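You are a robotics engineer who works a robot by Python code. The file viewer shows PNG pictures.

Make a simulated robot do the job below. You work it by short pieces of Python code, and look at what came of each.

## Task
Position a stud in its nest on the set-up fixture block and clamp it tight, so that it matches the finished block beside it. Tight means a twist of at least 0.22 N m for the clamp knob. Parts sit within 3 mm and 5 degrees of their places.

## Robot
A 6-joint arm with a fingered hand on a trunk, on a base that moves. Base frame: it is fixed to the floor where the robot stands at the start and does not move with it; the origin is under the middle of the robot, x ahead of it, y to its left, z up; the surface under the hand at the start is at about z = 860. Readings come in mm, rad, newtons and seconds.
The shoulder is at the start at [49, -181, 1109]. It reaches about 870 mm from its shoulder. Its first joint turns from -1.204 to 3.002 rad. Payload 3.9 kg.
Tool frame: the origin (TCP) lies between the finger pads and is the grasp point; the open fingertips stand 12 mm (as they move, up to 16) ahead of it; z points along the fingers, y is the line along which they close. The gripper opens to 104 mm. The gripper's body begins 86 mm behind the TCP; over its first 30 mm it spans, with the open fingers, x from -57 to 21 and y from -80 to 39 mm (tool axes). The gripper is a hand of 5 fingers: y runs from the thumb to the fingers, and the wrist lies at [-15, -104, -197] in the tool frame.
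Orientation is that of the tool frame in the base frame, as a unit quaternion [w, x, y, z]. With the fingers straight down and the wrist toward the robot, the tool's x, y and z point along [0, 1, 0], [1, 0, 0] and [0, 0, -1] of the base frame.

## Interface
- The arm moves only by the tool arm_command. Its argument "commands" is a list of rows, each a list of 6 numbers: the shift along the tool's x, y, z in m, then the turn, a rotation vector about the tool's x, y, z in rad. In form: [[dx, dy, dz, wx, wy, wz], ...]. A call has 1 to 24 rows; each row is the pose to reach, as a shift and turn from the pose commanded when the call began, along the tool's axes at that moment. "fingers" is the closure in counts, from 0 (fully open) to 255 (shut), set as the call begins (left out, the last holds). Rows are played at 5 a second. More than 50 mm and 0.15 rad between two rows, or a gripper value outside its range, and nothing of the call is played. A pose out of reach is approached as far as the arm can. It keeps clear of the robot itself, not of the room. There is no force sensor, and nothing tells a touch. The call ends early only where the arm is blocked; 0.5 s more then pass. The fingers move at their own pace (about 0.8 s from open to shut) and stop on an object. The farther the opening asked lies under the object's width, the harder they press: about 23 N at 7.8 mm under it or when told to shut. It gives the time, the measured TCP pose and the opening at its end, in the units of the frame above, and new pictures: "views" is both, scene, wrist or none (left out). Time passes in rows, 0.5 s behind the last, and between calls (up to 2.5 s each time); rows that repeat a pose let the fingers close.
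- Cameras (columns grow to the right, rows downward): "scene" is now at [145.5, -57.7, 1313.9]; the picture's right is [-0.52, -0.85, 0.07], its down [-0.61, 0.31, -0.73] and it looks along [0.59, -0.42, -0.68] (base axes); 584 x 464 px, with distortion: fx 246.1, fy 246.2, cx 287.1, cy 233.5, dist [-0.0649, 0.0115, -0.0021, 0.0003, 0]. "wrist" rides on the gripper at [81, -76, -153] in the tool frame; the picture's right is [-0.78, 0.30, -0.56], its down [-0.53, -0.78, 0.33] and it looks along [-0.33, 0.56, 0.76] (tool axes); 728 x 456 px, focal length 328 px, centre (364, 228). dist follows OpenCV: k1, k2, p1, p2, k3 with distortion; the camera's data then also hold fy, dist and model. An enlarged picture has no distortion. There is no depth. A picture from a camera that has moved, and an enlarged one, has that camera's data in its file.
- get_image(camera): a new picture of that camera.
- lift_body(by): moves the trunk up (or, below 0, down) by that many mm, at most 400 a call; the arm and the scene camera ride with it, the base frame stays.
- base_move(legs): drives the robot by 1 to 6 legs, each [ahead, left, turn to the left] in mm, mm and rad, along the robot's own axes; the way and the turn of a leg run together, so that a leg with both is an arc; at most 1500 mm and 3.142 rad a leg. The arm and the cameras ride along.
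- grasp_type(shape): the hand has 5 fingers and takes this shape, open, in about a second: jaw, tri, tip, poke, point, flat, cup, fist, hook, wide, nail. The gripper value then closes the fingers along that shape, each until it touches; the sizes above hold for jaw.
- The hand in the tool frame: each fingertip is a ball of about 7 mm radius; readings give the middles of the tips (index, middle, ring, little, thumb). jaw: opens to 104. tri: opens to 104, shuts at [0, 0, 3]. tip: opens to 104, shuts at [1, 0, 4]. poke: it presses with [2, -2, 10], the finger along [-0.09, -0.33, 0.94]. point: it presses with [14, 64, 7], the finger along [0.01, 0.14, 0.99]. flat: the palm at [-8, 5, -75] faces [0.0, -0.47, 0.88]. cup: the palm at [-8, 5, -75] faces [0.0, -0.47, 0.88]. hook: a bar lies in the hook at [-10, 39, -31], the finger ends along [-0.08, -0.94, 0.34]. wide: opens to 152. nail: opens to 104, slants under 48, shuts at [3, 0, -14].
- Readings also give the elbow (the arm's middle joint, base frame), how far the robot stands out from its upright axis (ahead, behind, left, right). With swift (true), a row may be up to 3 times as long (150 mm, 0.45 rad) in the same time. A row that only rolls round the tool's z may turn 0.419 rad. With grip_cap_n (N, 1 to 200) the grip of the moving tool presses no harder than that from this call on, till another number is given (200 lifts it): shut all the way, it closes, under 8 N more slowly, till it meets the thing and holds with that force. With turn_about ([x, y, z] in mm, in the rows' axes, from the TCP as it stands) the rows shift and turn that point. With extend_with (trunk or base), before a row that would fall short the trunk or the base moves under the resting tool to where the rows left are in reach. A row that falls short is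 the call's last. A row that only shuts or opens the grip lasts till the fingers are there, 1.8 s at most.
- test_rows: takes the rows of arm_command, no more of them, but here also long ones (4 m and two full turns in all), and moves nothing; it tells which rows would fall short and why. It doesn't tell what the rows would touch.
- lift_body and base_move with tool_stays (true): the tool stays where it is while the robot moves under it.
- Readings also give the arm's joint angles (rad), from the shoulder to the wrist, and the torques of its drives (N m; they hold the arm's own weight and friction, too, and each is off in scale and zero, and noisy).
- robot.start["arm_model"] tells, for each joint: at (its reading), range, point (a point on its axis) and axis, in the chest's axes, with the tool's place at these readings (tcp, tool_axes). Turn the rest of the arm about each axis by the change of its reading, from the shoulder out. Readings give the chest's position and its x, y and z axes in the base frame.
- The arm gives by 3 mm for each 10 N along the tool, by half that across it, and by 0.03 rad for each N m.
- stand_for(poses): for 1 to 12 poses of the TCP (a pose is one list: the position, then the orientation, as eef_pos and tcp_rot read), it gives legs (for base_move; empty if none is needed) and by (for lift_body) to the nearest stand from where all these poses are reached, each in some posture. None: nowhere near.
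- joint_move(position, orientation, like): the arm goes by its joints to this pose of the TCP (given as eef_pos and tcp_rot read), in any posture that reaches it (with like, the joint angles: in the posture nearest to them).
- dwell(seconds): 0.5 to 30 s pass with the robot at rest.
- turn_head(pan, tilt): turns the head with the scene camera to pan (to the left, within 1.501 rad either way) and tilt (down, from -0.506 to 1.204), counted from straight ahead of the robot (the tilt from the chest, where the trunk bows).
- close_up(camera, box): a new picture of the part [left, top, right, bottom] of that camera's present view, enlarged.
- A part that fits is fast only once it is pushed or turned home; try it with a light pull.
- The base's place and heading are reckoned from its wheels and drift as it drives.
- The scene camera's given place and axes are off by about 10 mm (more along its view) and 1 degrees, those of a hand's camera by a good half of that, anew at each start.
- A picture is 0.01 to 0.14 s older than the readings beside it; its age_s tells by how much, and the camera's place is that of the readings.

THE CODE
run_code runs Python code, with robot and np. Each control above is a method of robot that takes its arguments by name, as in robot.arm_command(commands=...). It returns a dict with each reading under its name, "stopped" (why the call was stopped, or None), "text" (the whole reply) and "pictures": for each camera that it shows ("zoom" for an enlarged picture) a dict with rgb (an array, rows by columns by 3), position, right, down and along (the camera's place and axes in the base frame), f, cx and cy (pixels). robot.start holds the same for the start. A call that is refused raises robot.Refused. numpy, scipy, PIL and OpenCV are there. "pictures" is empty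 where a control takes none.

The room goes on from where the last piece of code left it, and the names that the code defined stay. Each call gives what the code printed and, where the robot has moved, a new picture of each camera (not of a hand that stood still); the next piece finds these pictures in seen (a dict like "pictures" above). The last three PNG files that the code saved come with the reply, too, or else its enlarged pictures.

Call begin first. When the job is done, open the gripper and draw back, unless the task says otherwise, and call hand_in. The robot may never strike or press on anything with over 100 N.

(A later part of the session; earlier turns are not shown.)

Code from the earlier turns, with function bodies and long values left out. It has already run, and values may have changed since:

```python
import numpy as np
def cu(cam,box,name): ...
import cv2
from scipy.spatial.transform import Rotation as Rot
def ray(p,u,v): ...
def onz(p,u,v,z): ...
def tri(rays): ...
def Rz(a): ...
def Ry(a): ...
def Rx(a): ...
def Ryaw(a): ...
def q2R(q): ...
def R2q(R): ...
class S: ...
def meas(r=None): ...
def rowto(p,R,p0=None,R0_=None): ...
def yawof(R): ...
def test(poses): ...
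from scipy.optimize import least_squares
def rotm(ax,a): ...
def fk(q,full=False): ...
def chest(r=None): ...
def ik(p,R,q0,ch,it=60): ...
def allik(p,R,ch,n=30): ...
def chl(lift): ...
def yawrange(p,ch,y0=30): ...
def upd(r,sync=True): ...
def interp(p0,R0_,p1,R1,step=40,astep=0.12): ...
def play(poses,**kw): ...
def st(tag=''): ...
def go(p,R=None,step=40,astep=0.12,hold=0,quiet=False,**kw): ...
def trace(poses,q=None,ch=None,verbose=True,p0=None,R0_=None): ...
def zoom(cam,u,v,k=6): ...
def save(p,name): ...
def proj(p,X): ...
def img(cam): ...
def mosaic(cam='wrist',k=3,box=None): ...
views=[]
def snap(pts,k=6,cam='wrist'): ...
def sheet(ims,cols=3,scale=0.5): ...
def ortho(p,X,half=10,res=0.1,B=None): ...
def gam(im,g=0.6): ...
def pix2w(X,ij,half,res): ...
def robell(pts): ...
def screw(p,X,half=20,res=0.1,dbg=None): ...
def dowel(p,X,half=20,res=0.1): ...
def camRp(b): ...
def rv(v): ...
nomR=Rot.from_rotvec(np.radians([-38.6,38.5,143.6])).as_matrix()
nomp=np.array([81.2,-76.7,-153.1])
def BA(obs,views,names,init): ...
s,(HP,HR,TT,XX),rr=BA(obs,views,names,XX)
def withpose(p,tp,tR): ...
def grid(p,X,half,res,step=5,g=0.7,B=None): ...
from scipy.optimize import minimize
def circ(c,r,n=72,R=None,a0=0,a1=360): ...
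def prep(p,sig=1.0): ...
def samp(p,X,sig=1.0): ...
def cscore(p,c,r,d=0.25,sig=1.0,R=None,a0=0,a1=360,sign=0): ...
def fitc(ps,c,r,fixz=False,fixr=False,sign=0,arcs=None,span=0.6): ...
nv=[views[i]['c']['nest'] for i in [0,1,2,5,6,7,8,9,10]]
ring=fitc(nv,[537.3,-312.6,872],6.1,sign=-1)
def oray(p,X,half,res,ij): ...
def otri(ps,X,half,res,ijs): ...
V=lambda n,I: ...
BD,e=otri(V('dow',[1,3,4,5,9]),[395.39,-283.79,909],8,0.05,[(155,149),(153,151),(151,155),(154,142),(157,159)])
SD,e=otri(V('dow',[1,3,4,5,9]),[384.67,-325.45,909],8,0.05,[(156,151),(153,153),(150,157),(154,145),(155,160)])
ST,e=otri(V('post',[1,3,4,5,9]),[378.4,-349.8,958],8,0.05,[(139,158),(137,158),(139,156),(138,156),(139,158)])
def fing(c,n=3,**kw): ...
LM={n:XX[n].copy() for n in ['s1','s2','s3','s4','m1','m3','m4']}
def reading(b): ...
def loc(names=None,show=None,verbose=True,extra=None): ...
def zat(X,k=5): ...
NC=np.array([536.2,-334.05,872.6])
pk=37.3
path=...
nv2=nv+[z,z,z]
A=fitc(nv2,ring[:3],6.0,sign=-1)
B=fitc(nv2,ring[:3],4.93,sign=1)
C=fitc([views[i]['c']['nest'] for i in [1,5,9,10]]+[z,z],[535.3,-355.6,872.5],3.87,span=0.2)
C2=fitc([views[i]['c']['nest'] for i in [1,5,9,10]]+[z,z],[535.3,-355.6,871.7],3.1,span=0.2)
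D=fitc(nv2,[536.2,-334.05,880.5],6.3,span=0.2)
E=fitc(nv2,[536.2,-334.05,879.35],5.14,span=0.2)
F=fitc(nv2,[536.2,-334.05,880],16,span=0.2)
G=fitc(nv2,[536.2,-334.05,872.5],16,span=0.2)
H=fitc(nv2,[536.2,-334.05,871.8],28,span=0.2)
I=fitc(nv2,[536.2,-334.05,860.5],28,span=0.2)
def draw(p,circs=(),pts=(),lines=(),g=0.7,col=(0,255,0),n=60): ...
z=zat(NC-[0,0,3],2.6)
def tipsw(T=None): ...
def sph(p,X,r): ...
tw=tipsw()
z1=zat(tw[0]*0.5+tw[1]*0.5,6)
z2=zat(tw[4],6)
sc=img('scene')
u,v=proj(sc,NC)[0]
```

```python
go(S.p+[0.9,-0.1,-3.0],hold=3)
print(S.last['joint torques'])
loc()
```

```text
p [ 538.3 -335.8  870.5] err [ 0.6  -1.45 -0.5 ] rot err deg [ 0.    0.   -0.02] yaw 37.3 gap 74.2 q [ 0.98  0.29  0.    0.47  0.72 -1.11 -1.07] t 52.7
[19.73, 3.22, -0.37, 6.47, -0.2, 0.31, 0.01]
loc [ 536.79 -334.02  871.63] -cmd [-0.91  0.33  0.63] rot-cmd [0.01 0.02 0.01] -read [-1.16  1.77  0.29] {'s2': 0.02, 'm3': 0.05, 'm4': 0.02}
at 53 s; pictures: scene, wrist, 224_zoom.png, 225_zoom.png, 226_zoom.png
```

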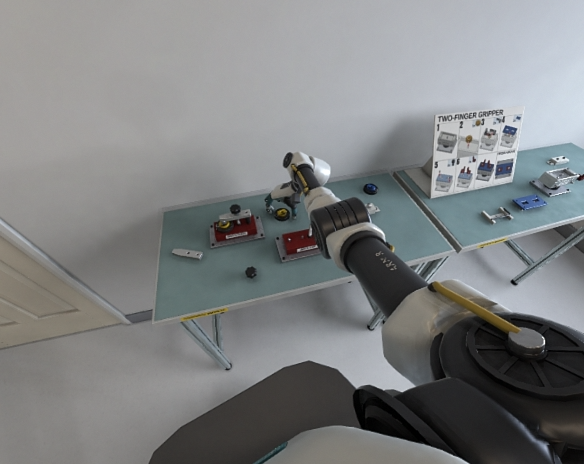

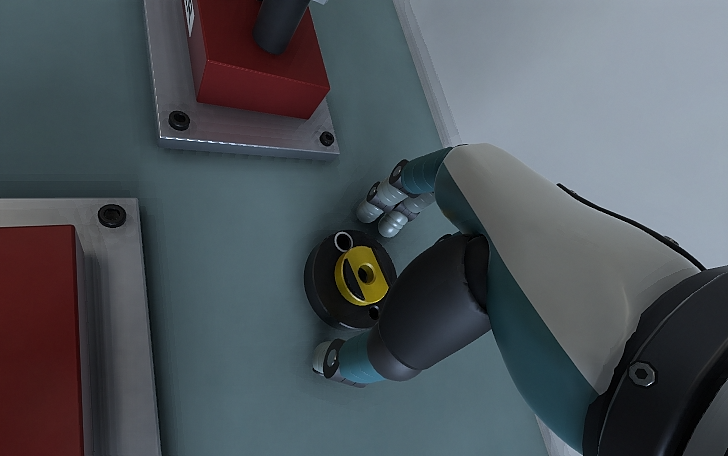

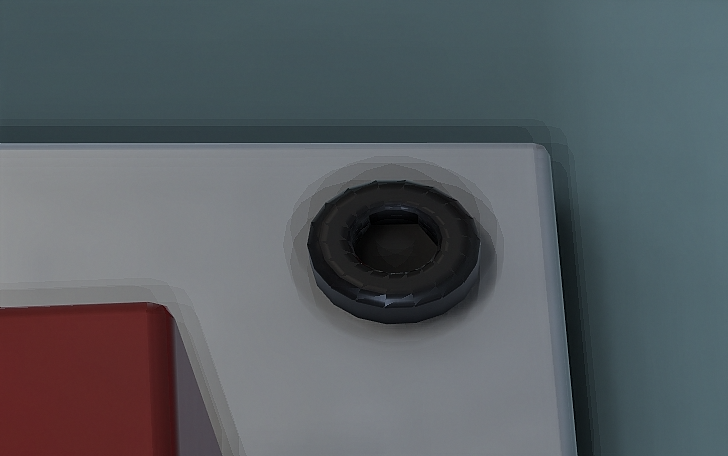

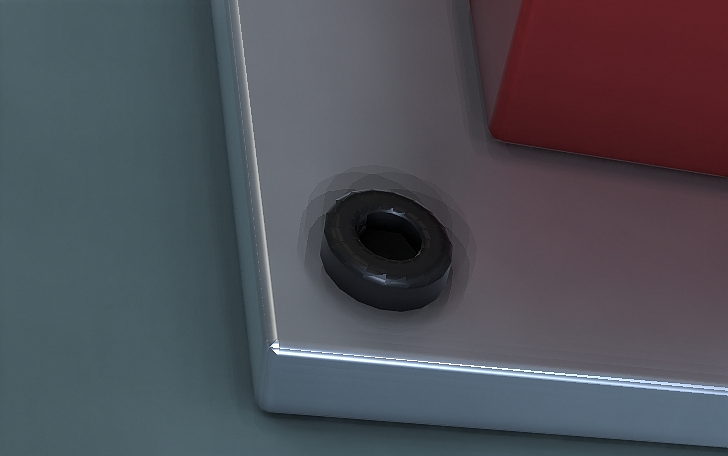

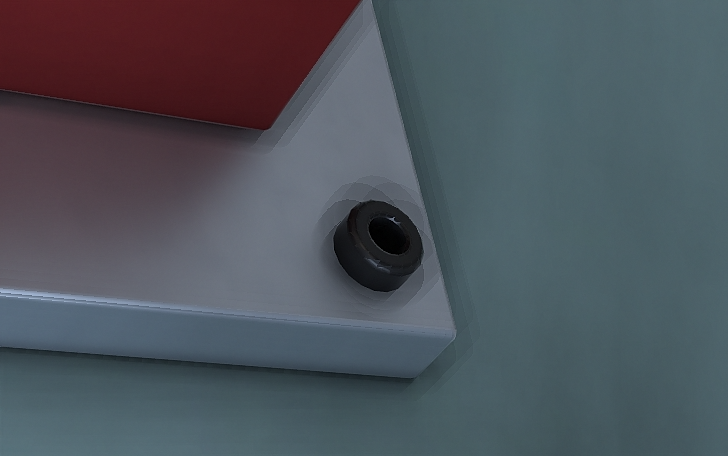

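```python
# nest model: origin at centre of flange top, x toward the bushing
NEST=[([21.45,0,0],6.02),([21.45,0,0],4.94),([-21.45,0,-0.6],3.21),([0,0,6.8],5.13),([0,0,-0.5],27.9),([0,0,0.3],15.95),([0,0,7.7],15.7),([0,0,-11.6],28.1)]
def fitpose(ps,model,p0,R0_,free=range(6),wts=None,stages=((0.8,3.0,1.0),(0.4,1.5,0.3),(0.2,1.0,0.15)),lines=(),L=30):
    x=np.zeros(6);free=list(free)
    Pm=[];Um=[];Wm=[]
    for k,(c,r,*arc) in enumerate(model):
        n=int(min(90,max(30,r*6)));X,u=circ(c,r,n,None,*(arc or (0,360)));Pm.append(X);Um.append(u);Wm.append(np.full(n,1.0 if wts is None else wts[k]))
    for A_,B_,u in lines:
        n=max(6,int(np.linalg.norm(np.array(A_)-B_)));Pm.append(np.linspace(A_,B_,n));Um.append(np.tile(u,(n,1)));Wm.append(np.ones(n))
    Pm=np.vstack(Pm);Um=np.vstack(Um);Wm=np.concatenate(Wm)
    def pose(w): return np.array(p0)+w[:3],rv(w[3:]/L)@R0_
    def sc(w,d,sig):
        p,R=pose(w);X=p+Pm@R.T;U=Um@R.T;t=0
        for q in ps:
            g=samp(q,X+d*U,sig)-samp(q,X-d*U,sig);t+=np.sum(Wm*np.sqrt(np.linalg.norm(g,axis=1)+1e-3))/Wm.sum()
        return t/len(ps)
    for d,sig,sp in stages:
        def f(y):
            w=x.copy();w[free]=y;return -sc(w,d,sig)
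        for rep in range(2):
            y0=x[free];o=minimize(f,y0,method='Nelder-Mead',options=dict(initial_simplex=np.vstack([y0,y0+sp*(1-2*rep)*np.eye(len(y0))]),xatol=0.01,fatol=1e-5));x[free]=o.x
    p,R=pose(x);return p,R,-o.fun
def mcirc(model,p,R): return [(p+R@np.array(m[0],float),m[1],R) for m in model]
def ypr(R): return np.array([np.degrees(np.arctan2(R[1,0],R[0,0])),np.degrees(R[0,2]),np.degrees(R[1,2])])
zb=zat(NC-[0,0,3],3)
p_,R_,s_=fitpose([zb],NEST,[536.0,-333.95,872.55],Rz(87.0));print('before',p_,ypr(R_),s_)
p_,R_,s_=fitpose(nv2,NEST,[536.0,-333.95,872.55],Rz(87.0));print('multi',p_,ypr(R_),s_)
for c in [100,115,135,160]:
    r=fing(c,2);print(c,r['finger_gap'],r['fingertips'])
loc()
z=zat(NC-[0,0,3],3)
pn,Rn,s_=fitpose([z],NEST,p_,R_);print('after',pn,ypr(Rn),s_)
save(draw(z,mcirc(NEST,pn,Rn),n=30),'a.png')
```

```text
before [ 535.59 -333.87  873.03] [86.91  2.21 -0.06] 0.7273926995311377
multi [ 535.92 -333.96  872.6 ] [86.84  1.93  0.21] 0.7030548247271082
100 63.6 [[9.2, 39.6, 3.8], [-8.8, 39.9, 3.6], [-24.8, -8.1, -54.9], [-35.2, -7.7, -62.1], [0.1, -39.3, 3.2]]
115 58.0 [[8.5, 36.0, 4.2], [-9.1, 35.9, 4.1], [-24.7, -7.1, -54.6], [-36.8, -8.2, -61.8], [0.0, -37.2, 3.3]]
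135 50.6 [[8.8, 34.3, 4.3], [-9.0, 32.7, 4.3], [-24.5, -8.4, -62.7], [-35.6, -7.7, -67.9], [1.0, -33.2, 3.0]]
160 46.0 [[10.1, 33.2, 4.5], [-8.4, 32.5, 4.1], [-25.4, -4.6, -64.6], [-37.0, -4.3, -70.5], [0.1, -31.9, 2.6]]
loc [ 537.01 -334.31  872.3 ] -cmd [-0.69  0.04  1.3 ] rot-cmd [-0.08  0.05 -0.01] -read [-0.7   1.34 -0.68] {'s2': 0.01, 'm3': 0.03, 'm4': 0.06}
after [ 536.85 -332.75  873.12] [87.55  2.02 -0.69] 0.7036369069337599
at 58 s; pictures: scene, wrist, a.png
```

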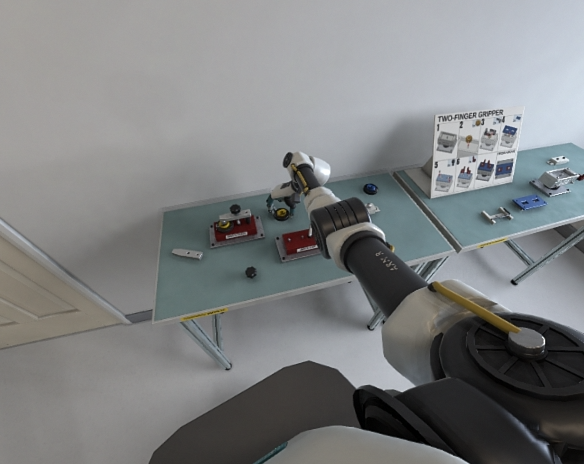

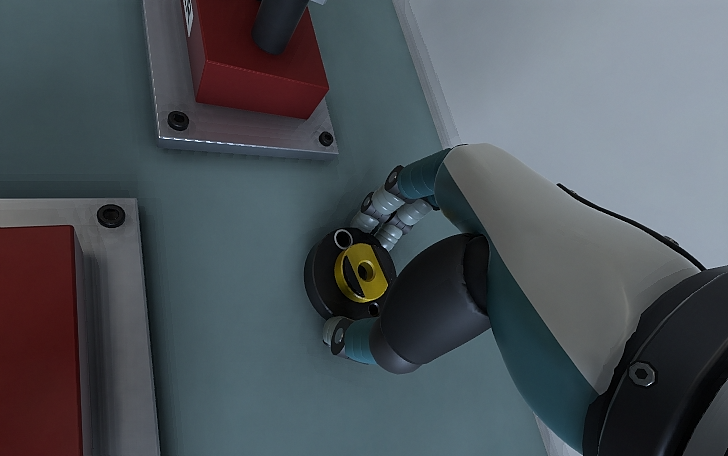

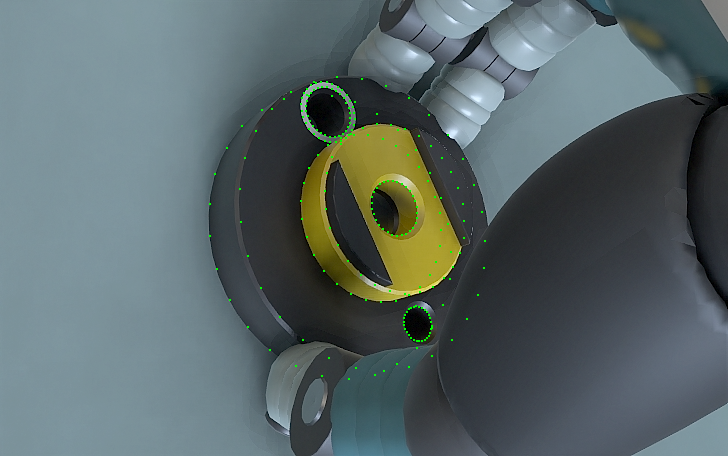

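```python
def mpoints(model,lines=(),dens=1.0):
    Pm=[];Um=[]
    for c,r,*arc in model:
        a0,a1=arc or (0,360);n=max(12,int(np.radians(a1-a0)*r*dens));X,u=circ(c,r,n,None,a0,a1);Pm.append(X);Um.append(u)
    for A_,B_,u in lines:
        n=max(4,int(np.linalg.norm(np.array(A_,float)-B_)*dens));Pm.append(np.linspace(A_,B_,n));Um.append(np.tile(np.array(u,float),(n,1)))
    return np.vstack(Pm),np.vstack(Um)
def profs(q,X,U,ts,sig=1.0):
    return samp(q,(X[:,None]+ts[None,:,None]*U[:,None]).reshape(-1,3),sig).reshape(len(X),len(ts),3)
def learn(q,Pm,Um,p,R,rng=0.45,thr=0.5,sig=1.0):
    ts=np.arange(-rng-0.3,rng+0.301,0.05);pr=profs(q,p+Pm@R.T,Um@R.T,ts,sig)
    g=np.gradient(pr,0.05,axis=1);m=np.linalg.norm(g,axis=2);w=m*(np.abs(ts)<=rng+1e-6);k=w.argmax(1);i=np.arange(len(k))
    ok=(m[i,k]>thr)&(np.abs(ts[k])<rng-0.02)
    uv=proj(q,p+Pm@R.T);ok&=(uv[:,0]>5)&(uv[:,0]<q['rgb'].shape[1]-5)&(uv[:,1]>5)&(uv[:,1]<q['rgb'].shape[0]-5)
    gv=g[i,k];return (Pm+ts[k][:,None]*Um)[ok],Um[ok],(gv/np.linalg.norm(gv,axis=1)[:,None])[ok]
def track(qs,L,p,R,free=range(6),rngs=(1.2,0.8,0.5,0.4,0.4),thr=0.35,prior=None,show=None):
    if isinstance(qs,dict): qs=[qs]
    Pm,Um,Gm=L;free=list(free);p=np.array(p,float);pi,Ri=p.copy(),R.copy()
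    for rng in rngs:
        data=[]
        for q in qs:
            ts=np.arange(-rng,rng+0.001,0.04);X=p+Pm@R.T;U=Um@R.T
            g=np.gradient(profs(q,X,U,ts,1.0),0.04,axis=1)
            m=np.einsum('ntc,nc->nt',g,Gm) if Gm is not None else np.linalg.norm(g,axis=2)
            k=(m*np.exp(-0.5*(ts/rng)**2)).argmax(1);i=np.arange(len(k));ok=(m[i,k]>thr)&(k>0)&(k<len(ts)-1)
            E=proj(q,X+ts[k][:,None]*U);Tn=np.cross(R[:,2],U);t=proj(q,X+0.1*Tn)-proj(q,X);n=np.c_[-t[:,1],t[:,0]];n/=np.linalg.norm(n,axis=1)[:,None]
            sc=((X-q['position'])@q['along']).mean()/q['f']
            data.append((q,ok,E[ok],n[ok],sc))
        def res(y):
            w=np.zeros(6);w[free]=y;p2=p+w[:3];R2=rv(w[3:]/30)@R
            o=[np.einsum('ij,ij->i',proj(q,p2+Pm[ok]@R2.T)-E,n)*sc for q,ok,E,n,sc in data]
            if prior: o.append(np.r_[(p2-pi)*prior[0],Rot.from_matrix(R2@Ri.T).as_rotvec()*prior[1]])
            return np.concatenate(o)
        s=least_squares(res,np.zeros(len(free)),loss='cauchy',f_scale=max(0.06,rng/5));w=np.zeros(6);w[free]=s.x;p=p+w[:3];R=rv(w[3:]/30)@R
    r=np.abs(s.fun);info=(int((r<0.15).sum()),len(Pm)*len(qs),round(float(np.median(r)),3))
    if show:
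        ims=[]
        for q,ok,E,n,sc in data:
            im=gam(q['rgb'],0.7).copy()
            for (u,v),o in zip(proj(q,p+Pm@R.T)-0.5,ok):
                if 0<=u<im.shape[1]-2 and 0<=v<im.shape[0]-2: im[int(v):int(v)+2,int(u):int(u)+2]=(0,255,0) if o else (255,0,0)
            ims.append(im)
        save(sheet(ims,min(2,len(ims)),1),show)
    return p,R,info
N0p=np.array([535.92,-333.92,872.55]);N0R=Rz(86.85)
NM=[([21.45,0,0],6.02),([21.45,0,0],4.94),([-21.45,0,-0.6],3.21),([0,0,6.8],5.13),([0,0,7.9],6.3),([0,0,-0.5],27.9,-90,20),([0,0,0.1],16,20,180),([0,0,7.9],15.3,0,200),([0,0,-11.6],28.1,20,130),([0,0,0],27.2,20,150)]
LN=learn(zb,*mpoints(NM,dens=1.5),N0p,N0R)
p_,R_,inf=track(zb,LN,N0p,N0R,show='b.png');print(p_,ypr(R_),inf)
p_,R_,inf=track(z,LN,N0p+[1.2,1.1,0],N0R);print(p_,ypr(R_),inf)
def inhand(p,R): tp,tR=S.T;return tR.T@(p-tp),tR.T@R
def fromhand(h,T=None): tp,tR=T or S.T;return tp+tR@h[0],tR@h[1]
hN=inhand(p_,R_);print(hN[0])
go(S.p+[0,0,16],step=4,hold=1)
loc();z=zat(fromhand(hN)[0]-[0,0,3],3)
p_,R_,inf=track(z,LN,*fromhand(hN),show='a.png');print(p_,ypr(R_),inf);hN=inhand(p_,R_);print(hN[0])
```

```text
[ 535.92 -333.92  872.56] [86.86  0.02  0.  ] (473, 476, 0.001)
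[ 537.1  -332.78  872.76] [86.98  0.05  0.  ] (455, 476, 0.03)
[ 1.16  1.   -0.46]
 p [ 535.7 -334.5  887. ] err [-2.   -0.15  0.  ] rot err deg [ 0.    0.   -0.02] yaw 37.3 gap 46.0 q [ 0.91  0.3   0.    0.65  0.7  -1.19 -0.99] t 59.0
loc [ 535.47 -333.88  887.05] -cmd [-2.23  0.47  0.05] rot-cmd [ 0.02  0.08 -0.01] -read [-0.1   0.71 -0.04] {'s2': 0.01, 'm3': 0.04, 'm4': 0.03}
[ 535.59 -332.68  887.37] [86.47  0.17 -0.32] (446, 476, 0.033)
[ 0.88  0.82 -0.32]
at 59 s; pictures: scene, wrist, b.png, a.png
```

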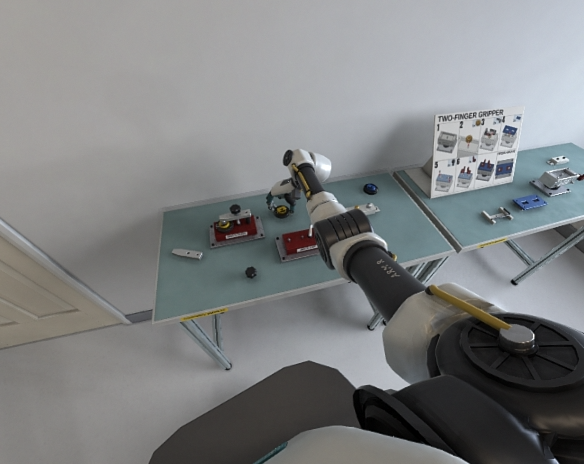

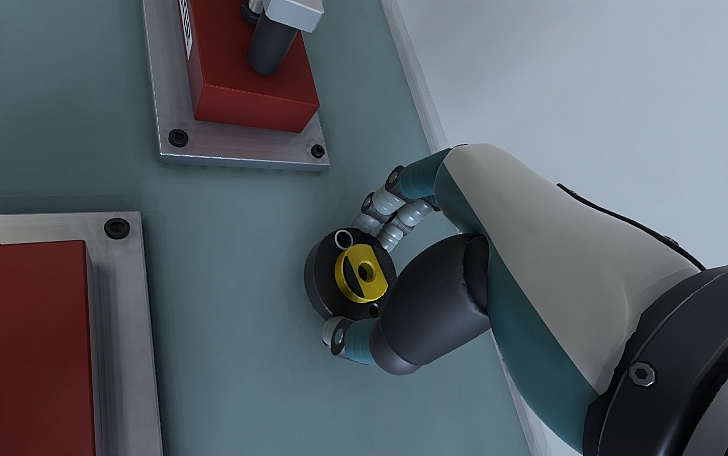

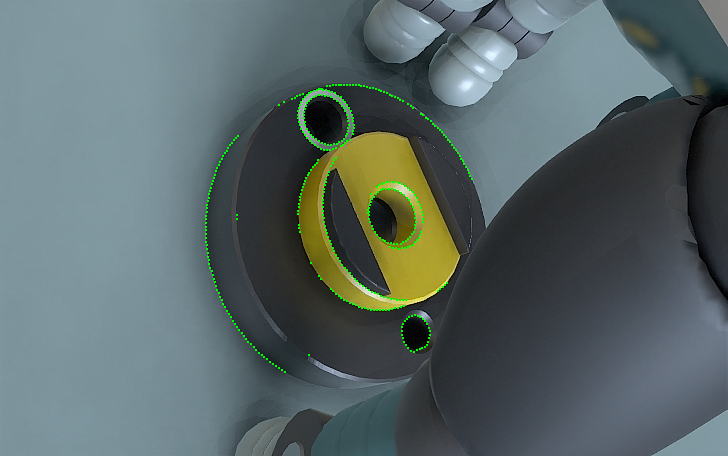

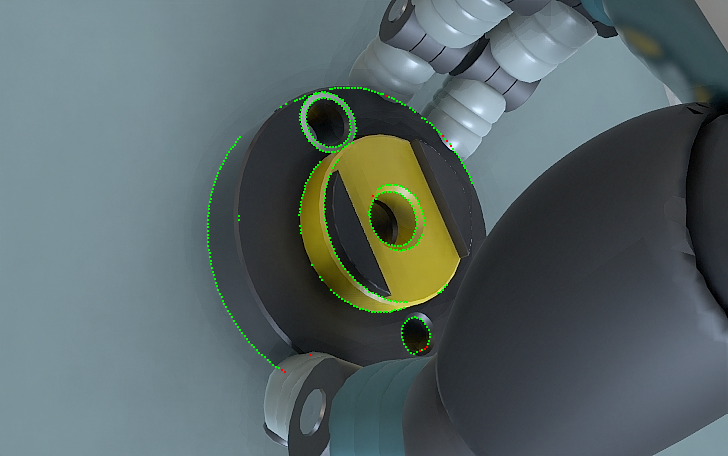

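```python
AZ=75.45;NT=np.r_[(BD+SD)[:2]/2,912.6];print(NT)
def tool_for(h,p,R):
    tR=R@h[1].T;return np.array(p,float)-tR@h[0],tR
go([S.p[0],S.p[1],990],step=25)
tp,tR=tool_for(hN,NT+[0,0,78],Rz(AZ))
go(tp,tR,step=25,astep=0.06)
tp,tR=tool_for(hN,NT+[0,0,35],Rz(AZ))
go(tp,tR,step=12,hold=2)
def held(L,h,k=3,show='a.png',off=(0,0,-3),**kw):
    z=zat(fromhand(h)[0]+off,k)
    p_,R_,inf=track(z,L,*fromhand(h),show=show,**kw);h2=inhand(p_,R_)
    print('part',p_,ypr(R_),inf,'in hand',h2[0],'moved',h2[0]-h[0],np.degrees(Rot.from_matrix(h2[1]@h[1].T).as_rotvec()))
    return p_,R_,h2,z
loc(show='b.png');pn,Rn,hN,z=held(LN,hN)
z=zat(BD,3);save(draw(z,[(BD,2.5),(SD,1.5),(ST,3),([BD[0],BD[1],900.6],4)],n=20),'c.png')
```

```text
[ 390.11 -304.38  912.6 ]
 p [ 536.3 -336.5  990.8] err [-1.4  -2.15  0.8 ] rot err deg [ 0.    0.   -0.02] yaw 37.3 gap 46.0 q [ 0.89  0.33  0.    1.    0.69 -1.46 -0.78] t 61.3
 p [ 390.6 -306.6  994.1] err [ 0.83 -1.07  3.82] rot err deg [-0.   -0.04 -0.02] yaw 26.2 gap 37.8 q [ 0.3   0.51  0.    1.93  0.74 -1.54 -0.21] t 63.9
 p [ 389.9 -306.8  948.2] err [ 0.13 -1.27  0.92] rot err deg [-0.   -0.04 -0.02] yaw 26.2 gap 37.8 q [ 0.24  0.47  0.    1.87  0.7  -1.45 -0.27] t 65.1
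loc [ 389.14 -306.34  947.99] -cmd [-0.62 -0.81  0.71] rot-cmd [ 0.11 -0.06 -0.05] -read [-0.61  0.38  0.24] {'s1': 0.04, 's2': 0.05, 'm1': 0.02, 'm3': 0.02, 'm4': 0.02}
part [ 387.53 -303.67  950.54] [74.95  0.81  4.97] (31, 476, 0.074) in hand [ 3.1  -0.27 -2.56] moved [ 2.22 -1.09 -2.24] [ 3.01 -4.19  0.42]
at 65 s; pictures: scene, wrist, b.png, a.png, c.png
```

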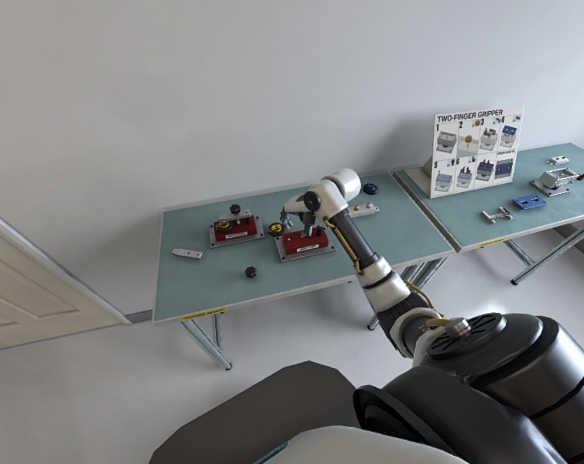

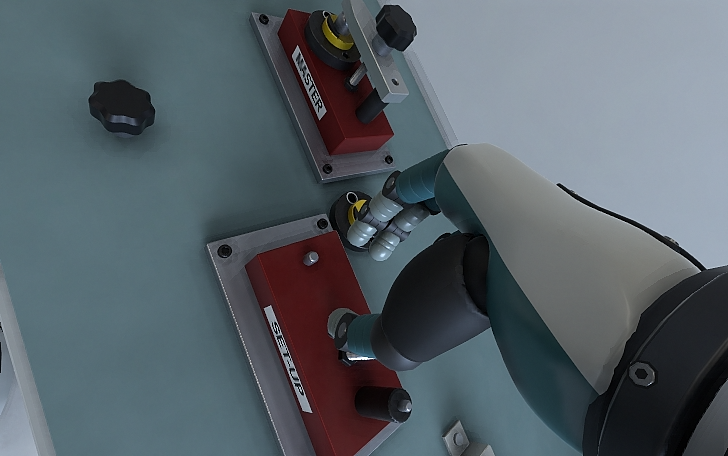

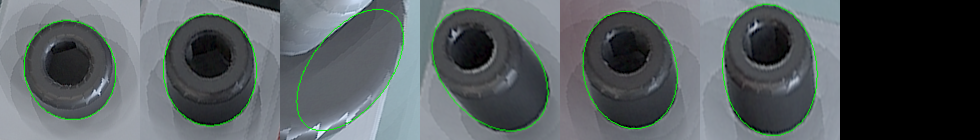

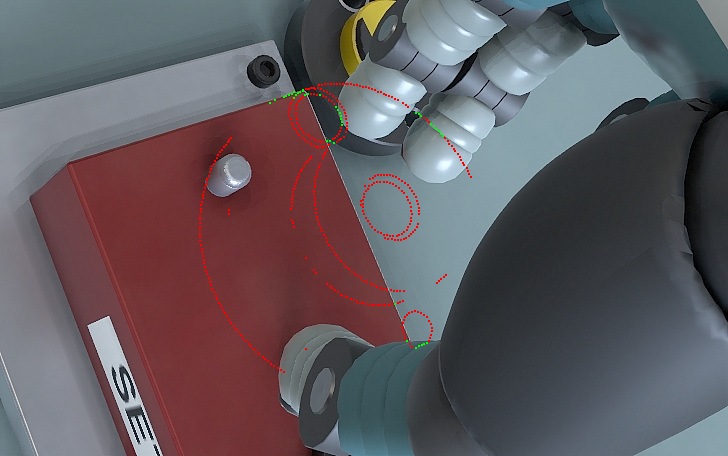

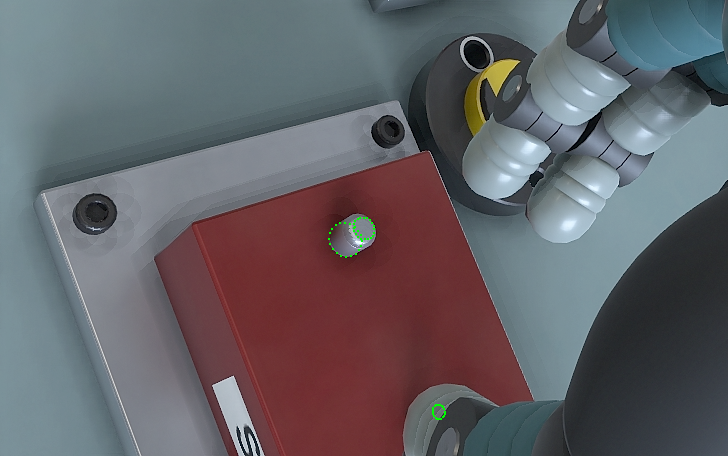

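```python
print(S.last['fingertips'])
go([S.p[0],S.p[1],1010],step=25)
fing(70,2)
go([480,-330,1010],Ryaw(20),hold=2)
loc()
z=zat([478,-280,870],3);save(gam(z['rgb']),'a.png')
sc=img('scene');u,v=proj(sc,[478,-280,870])[0];save(gam(zoom('scene',u,v,5)['rgb']),'b.png')
```

```text
[[8.7, 25.6, 4.5], [-8.4, 26.2, 3.9], [-24.5, -8.2, -54.4], [-36.1, -8.1, -62.8], [0.2, -27.2, 3.1]]
 p [ 389.7 -306.1 1012.3] err [-0.07 -0.57  2.3 ] rot err deg [-0.   -0.04 -0.02] yaw 26.2 gap 37.8 q [ 0.32  0.53  0.    1.97  0.77 -1.58 -0.17] t 66.3
 p [ 481.5 -329.7 1008.2] err [ 1.5  0.3 -1.8] rot err deg [ 0.09 -0.07  0.2 ] yaw 20.2 gap 73.7 q [ 0.61  0.37  0.    1.53  0.58 -1.53 -0.31] t 68.5
loc [ 480.98 -329.31 1007.92] -cmd [ 0.98  0.69 -2.08] rot-cmd [ 0.13 -0.1   0.35] -read [-0.18  0.27 -0.15] {'s1': 0.1, 'm1': 0.02, 'm3': 0.09, 'm4': 0.03}
at 68 s; pictures: scene, wrist, a.png, b.png
```

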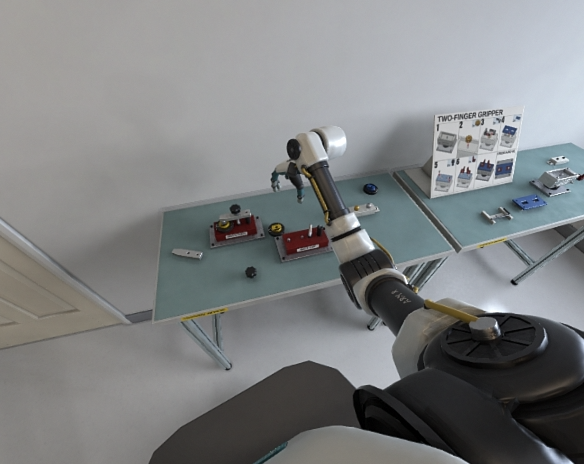

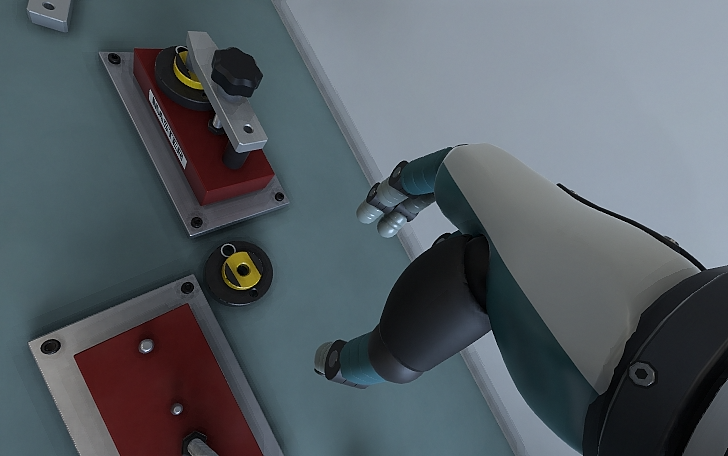

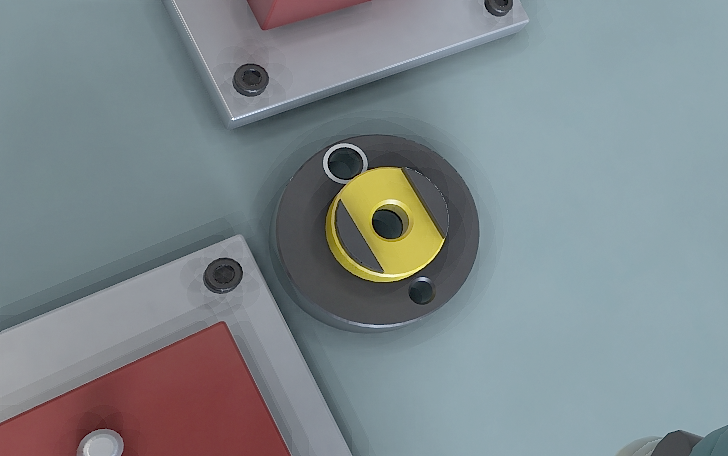

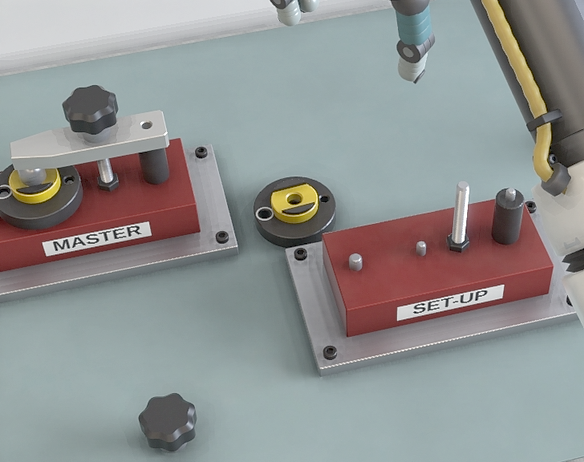

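```python
c0=onz(z,390,219,880.5);r0=onz(z,345,162,872.55);print(c0,r0)
az=np.degrees(np.arctan2(*(r0-c0)[[1,0]]))
pn,Rn,inf=track(z,LN,[c0[0],c0[1],872.55],Rz(az),free=[0,1,5]);print(pn,ypr(Rn),inf)
pn2,Rn2,inf=track(z,LN,pn,Rn);print(pn2,ypr(Rn2),inf)
z2=zat(pn,2)
save(grid(z2,[pn[0],pn[1],870],70,0.16,10),'a.png')
```

```text
[ 481.48 -282.8   880.5 ] [ 485.56 -261.86  872.55]
[ 481.43 -283.38  872.55] [79.21  0.    0.  ] (388, 476, 0.041)
[ 481.21 -283.41  873.29] [79.42 -0.14 -0.33] (397, 476, 0.04)
at 68 s; pictures: a.png
```

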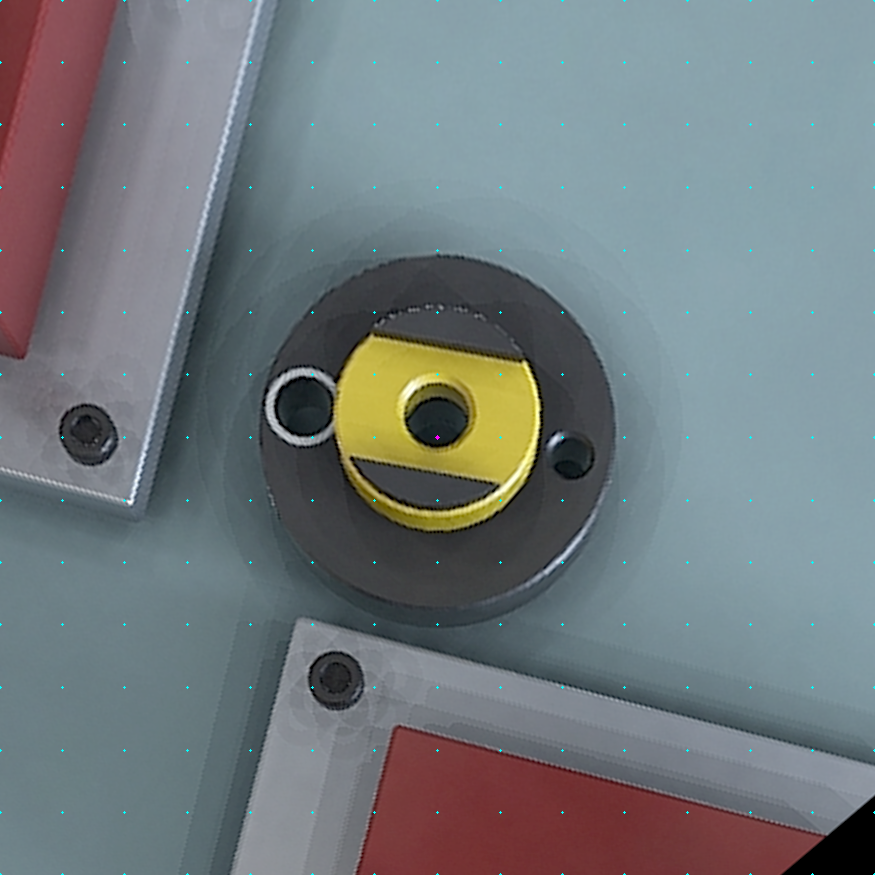

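```python
NP=np.array([481.4,-283.4,872.55]);NR=Rn
path=[([NP[0],NP[1],1010],Ryaw(-58)),([NP[0],NP[1],871],Ryaw(-58)),([520,-345,875],Ryaw(-58)),([520,-345,875],Ryaw(20))]
trace(path);t=test(path);print(t.split('\n')[0])
if 'every row' in t:
    fing(80,2)
    go(*path[0]);go([NP[0],NP[1],905],step=20,hold=2);loc()
    z=zat(NP,2.5);tw=tipsw()
    save(draw(z,[([tw[i][0],tw[i][1],868],8) for i in (0,1,4)]+mcirc(NEST[:2],NP,NR),n=24),'a.png')
    sc=img('scene');u,v=proj(sc,NP+[0,0,50])[0];save(gam(zoom('scene',u,v,4)['rgb']),'b.png')
```

```text
-> [ 481.4 -283.4 1010. ] -58 [ 0.67 -0.07  0.    1.35 -0.61 -1.63  0.89] 0.0 True
-> [ 481.4 -283.4  871. ] -58 [ 0.55 -0.06  0.    1.07 -0.62 -1.3   1.11] 0.0 True
-> [ 520 -345  875] -58 [ 0.72  0.05  0.    0.8  -0.53 -1.18  1.11] 0.0001 True
-> [ 520 -345  875] 20 [ 0.69  0.3   0.    0.96  0.57 -1.12 -0.58] 0.0001 True
every row is in reach
 p [ 482.1 -283.4 1010.5] err [0.7 0.  0.5] rot err deg [ 0.05  0.25 -0.2 ] yaw -58.2 gap 71.3 q [ 0.68 -0.08  0.    1.35 -0.62 -1.64  0.89] t 72.2
 p [ 481.7 -283.1  904.3] err [ 0.3  0.3 -0.7] rot err deg [ 0.02  0.36 -0.06] yaw -58.1 gap 71.3 q [ 0.57 -0.07  0.    1.16 -0.62 -1.4   1.04] t 73.9
loc [ 481.13 -284.18  905.98] -cmd [-0.27 -0.78  0.98] rot-cmd [-0.02  0.3  -0.47] -read [-0.71 -0.21  1.52] {'s4': 0.07, 'm4': 0.07}
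at 74 s; pictures: scene, wrist, a.png, b.png
```

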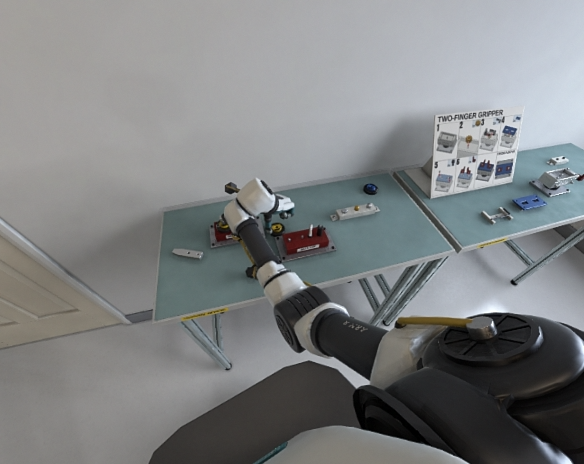

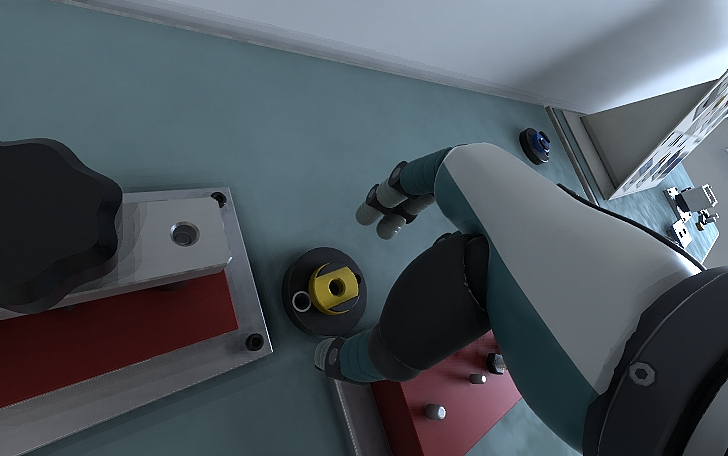

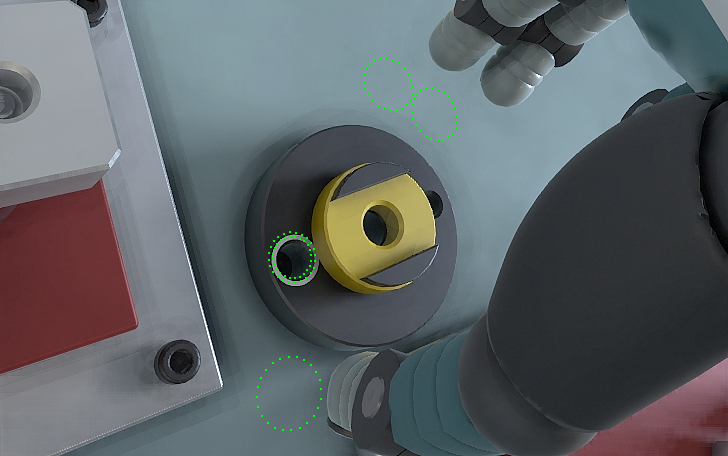

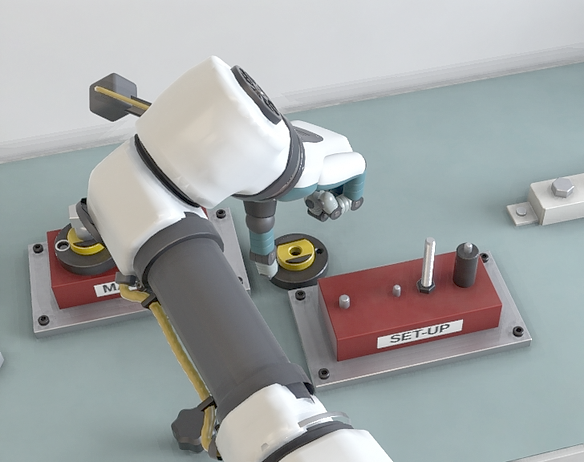

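```python
HMASK=np.array([(455,140),(500,140),(728,255),(728,456),(535,456),(490,335),(415,385),(365,392),(310,380),(312,335),(370,318),(392,270),(425,245),(380,240),(350,215),(395,160)],np.float32)
_loc=loc
def loc(names=None,show=None,verbose=True,extra=None):
    b=img('wrist');cb=withpose(b,*reading(b))
    ns=[n for n in (names or LM) if cv2.pointPolygonTest(HMASK,tuple(float(x) for x in proj(cb,LM[n])[0]),True)<-8]
    return _loc(ns or ['m1'],show,verbose,extra)
go([NP[0],NP[1],880],step=10,hold=1)
go([NP[0],NP[1],873],step=4,hold=2)
loc(['m3'])
zb2=zat(NP-[0,0,3],3)
LNg=(*mpoints([m[:2] for m in NM[:5]],dens=1.5),None)
pn,Rn,inf=track(zb2,LNg,NP,NR,free=[0,1,2,5],show='a.png');print(pn,ypr(Rn),inf,inhand(pn,Rn)[0])
print(S.last['joint torques'])
```

```text
p [ 480.7 -284.9  879.5] err [-0.7 -1.5 -0.5] rot err deg [ 0.02  0.36 -0.06] yaw -58.1 gap 71.3 q [ 0.56 -0.06  0.    1.1  -0.62 -1.33  1.08] t 74.9
 p [ 480.3 -284.3  872.5] err [-1.1 -0.9 -0.5] rot err deg [ 0.02  0.36 -0.06] yaw -58.1 gap 71.3 q [ 0.55 -0.06  0.    1.08 -0.62 -1.32  1.1 ] t 75.9
loc [ 481.12 -284.04  871.88] -cmd [-0.28 -0.64 -1.12] rot-cmd [-0.02  0.35 -0.03] -read [ 0.86  0.67 -0.28] {'m3': 0.03}
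[ 481.59 -283.21  871.83] [79.69  0.    0.  ] (191, 239, 0.04) [ 0.84 -0.45  0.05]
[15.92, -0.13, -0.55, 7.05, -1.27, 0.3, -0.06]
at 76 s; pictures: scene, wrist, a.png
```

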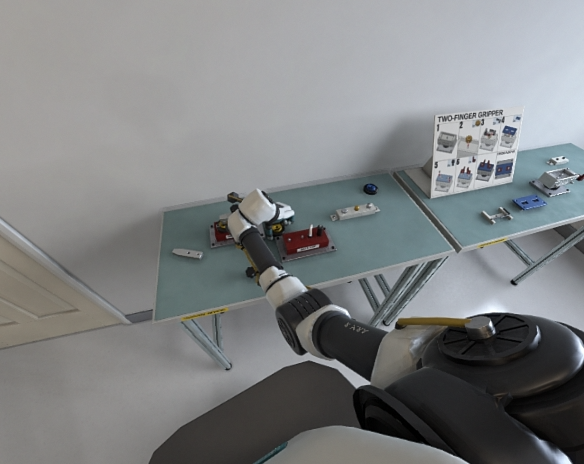

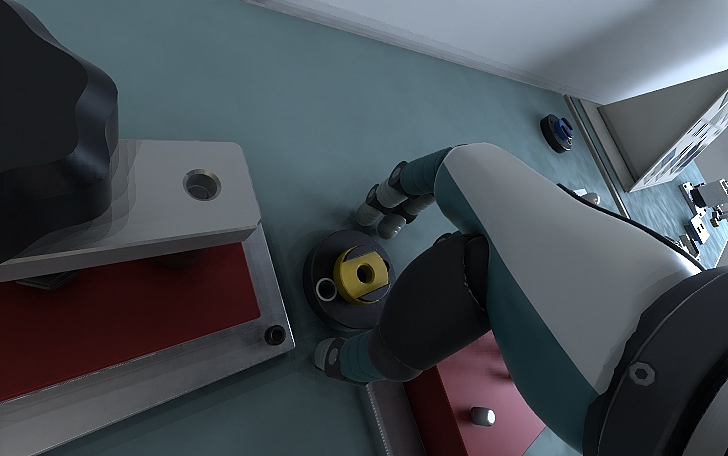

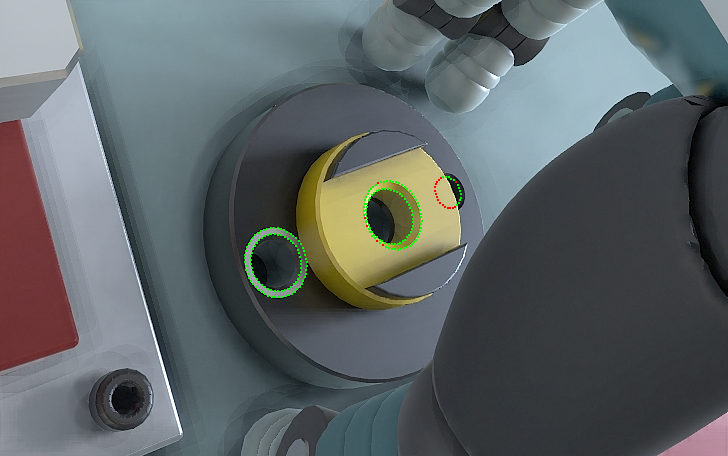

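```python
def NMs(d): return [m if len(m)==2 else (m[0],m[1],m[2]+d,m[3]+d) for m in NM]
LN2=learn(zb2,*mpoints([m for i,m in enumerate(NMs(-88)) if i!=2],dens=1.5),pn,Rn);hN=inhand(pn,Rn)
def rd():
    b=img('wrist');S.T=reading(b);S.cb=withpose(b,*S.T)
go(S.p+[0.5,0.5,-0.8],hold=1)
for c in [110,135,160]:
    r=fing(c,2);print(c,r['finger_gap'],r['fingertips'])
rd();pn,Rn,hN,z=held(LN2,hN,show=None)
go(S.p+[0,0,4.5],step=2,hold=1);print(S.last['joint torques'])
rd();pn,Rn,hN,z=held(LN2,hN,show='a.png')
for i in range(3):
    S.last=robot.dwell(seconds=3);print(S.last['finger_gap'],S.last['fingertips'])
    rd();pn,Rn,hN,z=held(LN2,hN,show='b.png')
```

```text
p [ 482.4 -284.2  871.6] err [ 0.5 -1.3 -0.6] rot err deg [ 0.02  0.36 -0.06] yaw -58.1 gap 71.3 q [ 0.56 -0.07  0.    1.07 -0.63 -1.31  1.1 ] t 76.6
110 58.7 [[8.2, 36.3, 4.2], [-8.5, 35.6, 3.9], [-24.5, -8.2, -54.4], [-37.2, -8.3, -61.8], [-0.7, -37.3, 3.6]]
135 50.5 [[8.3, 34.0, 4.0], [-9.3, 33.2, 4.3], [-25.3, -7.0, -62.6], [-35.4, -6.9, -68.1], [0.2, -33.4, 3.8]]
160 46.4 [[9.2, 32.5, 4.3], [-9.3, 33.2, 4.3], [-25.1, -4.9, -65.3], [-36.5, -5.5, -69.8], [0.3, -31.6, 2.6]]
part [ 482.64 -284.74  871.45] [79.38  0.04 -0.16] (429, 462, 0.023) in hand [-0.02  1.09 -0.13] moved [-0.86  1.54 -0.18] [0.11 0.04 0.32]
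 p [ 483.1 -283.6  875.3] err [ 1.2 -0.7 -1.4] rot err deg [ 0.02  0.36 -0.06] yaw -58.1 gap 45.8 q [ 0.56 -0.07  0.    1.09 -0.62 -1.32  1.09] t 80.9
[18.4, 0.08, -0.43, 7.59, -1.67, 0.42, -0.03]
part [ 483.35 -285.    874.84] [79.53  0.19  0.05] (385, 462, 0.029) in hand [0.03 0.97 0.29] moved [ 0.05 -0.13  0.42] [-0.05 -0.28 -0.14]
46.2 [[9.2, 32.5, 4.3], [-9.0, 32.9, 3.9], [-24.8, -3.9, -65.0], [-36.5, -5.5, -70.3], [0.3, -31.6, 2.6]]
part [ 483.36 -285.19  875.02] [79.34 -0.02 -0.17] (378, 462, 0.033) in hand [-0.08  0.87  0.12] moved [-0.11 -0.09 -0.17] [0.09 0.29 0.18]
46.2 [[9.2, 32.5, 4.3], [-9.0, 32.9, 3.9], [-24.8, -3.9, -65.0], [-36.5, -5.5, -70.3], [0.3, -31.6, 2.6]]
part [ 483.35 -285.27  874.95] [79.33  0.   -0.12] (383, 462, 0.032) in hand [-0.1   0.9   0.14] moved [-0.02  0.02  0.02] [-0.03 -0.04  0.02]
45.9 [[9.2, 32.5, 4.3], [-8.8, 32.0, 4.1], [-24.8, -3.9, -65.0], [-36.5, -5.5, -70.3], [0.3, -31.6, 2.6]]
part [ 483.31 -285.05  875.05] [79.34  0.28  0.28] (394, 462, 0.033) in hand [-0.03  0.69  0.04] moved [ 0.08 -0.21 -0.1 ] [-0.2  -0.45 -0.01]
at 90 s; pictures: scene, wrist, a.png, b.png
```

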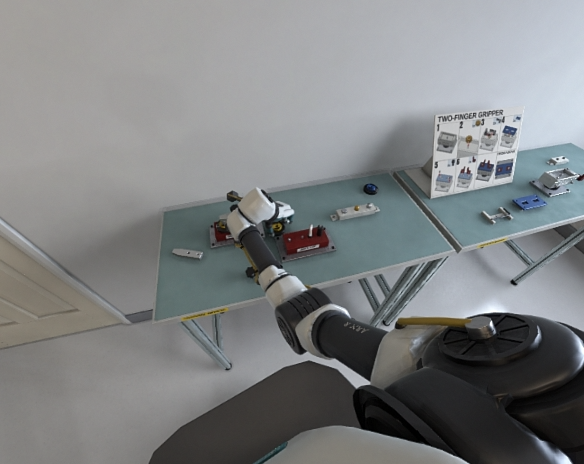

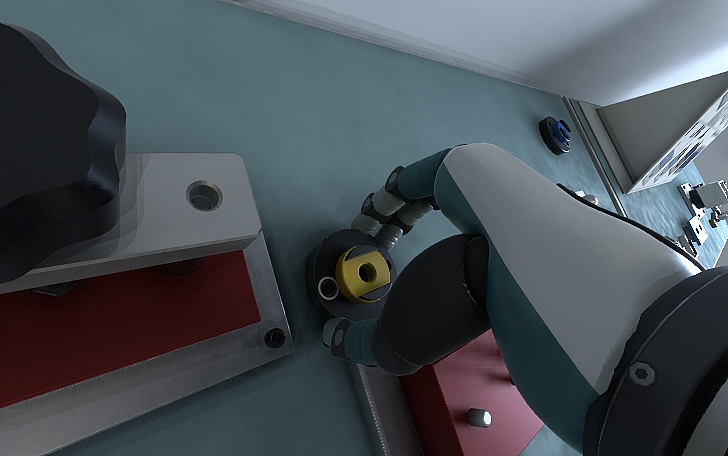

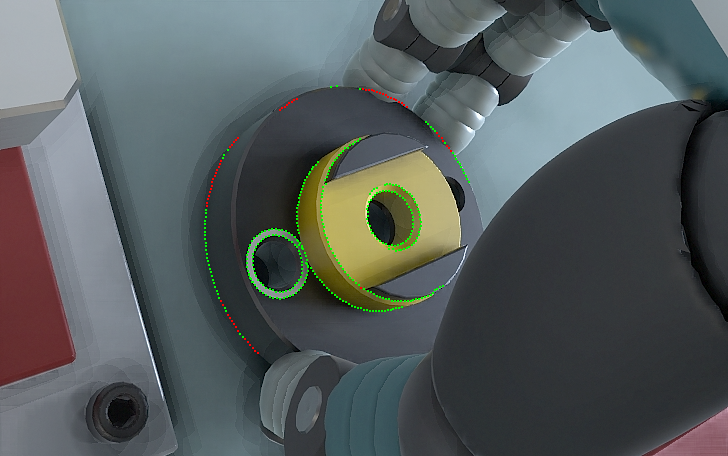

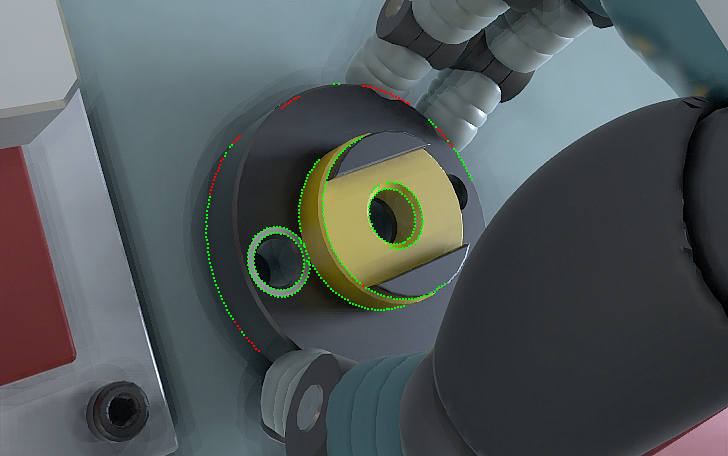

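```python
def chk(L,h,**kw):
    rd();return held(L,h,**kw)
for p in ([495,-300,877.5],[512,-322,877.5],[530,-345,877.5]):
    go(p,step=5,hold=1);pn,Rn,hN,z=chk(LN2,hN)
print(S.last['fingertips'])
```

```text
p [ 495.4 -300.2  876.6] err [ 0.4 -0.2 -0.9] rot err deg [ 0.02  0.36 -0.06] yaw -58.1 gap 45.9 q [ 0.61 -0.03  0.    1.01 -0.59 -1.29  1.1 ] t 91.5
part [ 495.63 -300.74  876.1 ] [79.34  0.31  0.36] (385, 462, 0.035) in hand [-0.04  0.69  0.09] moved [-0.01  0.    0.05] [-0.08 -0.04 -0.02]
 p [ 512.6 -321.5  876.3] err [ 0.6  0.5 -1.2] rot err deg [ 0.02  0.36 -0.06] yaw -58.1 gap 45.9 q [ 0.67  0.01  0.    0.9  -0.56 -1.24  1.1 ] t 93.2
part [ 511.59 -321.87  876.11] [79.35  0.4   0.41] (399, 462, 0.033) in hand [-0.03  0.67  0.08] moved [ 0.01 -0.02 -0.01] [-0.02 -0.07 -0.  ]
 p [ 529.7 -343.9  877.6] err [-0.3  1.1  0.1] rot err deg [ 0.02  0.36 -0.06] yaw -58.1 gap 45.9 q [ 0.76  0.05  0.    0.74 -0.54 -1.17  1.12] t 95.5
part [ 529.36 -345.06  877.47] [80.27  0.51  0.47] (402, 462, 0.034) in hand [-0.51  0.82  0.11] moved [-0.48  0.15  0.03] [ 0.05 -0.19 -0.92]
[[9.2, 32.5, 4.3], [-8.8, 32.0, 4.1], [-24.8, -3.9, -65.0], [-36.5, -5.5, -70.3], [-0.8, -32.2, 2.5]]
at 95 s; pictures: scene, wrist, a.png
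```

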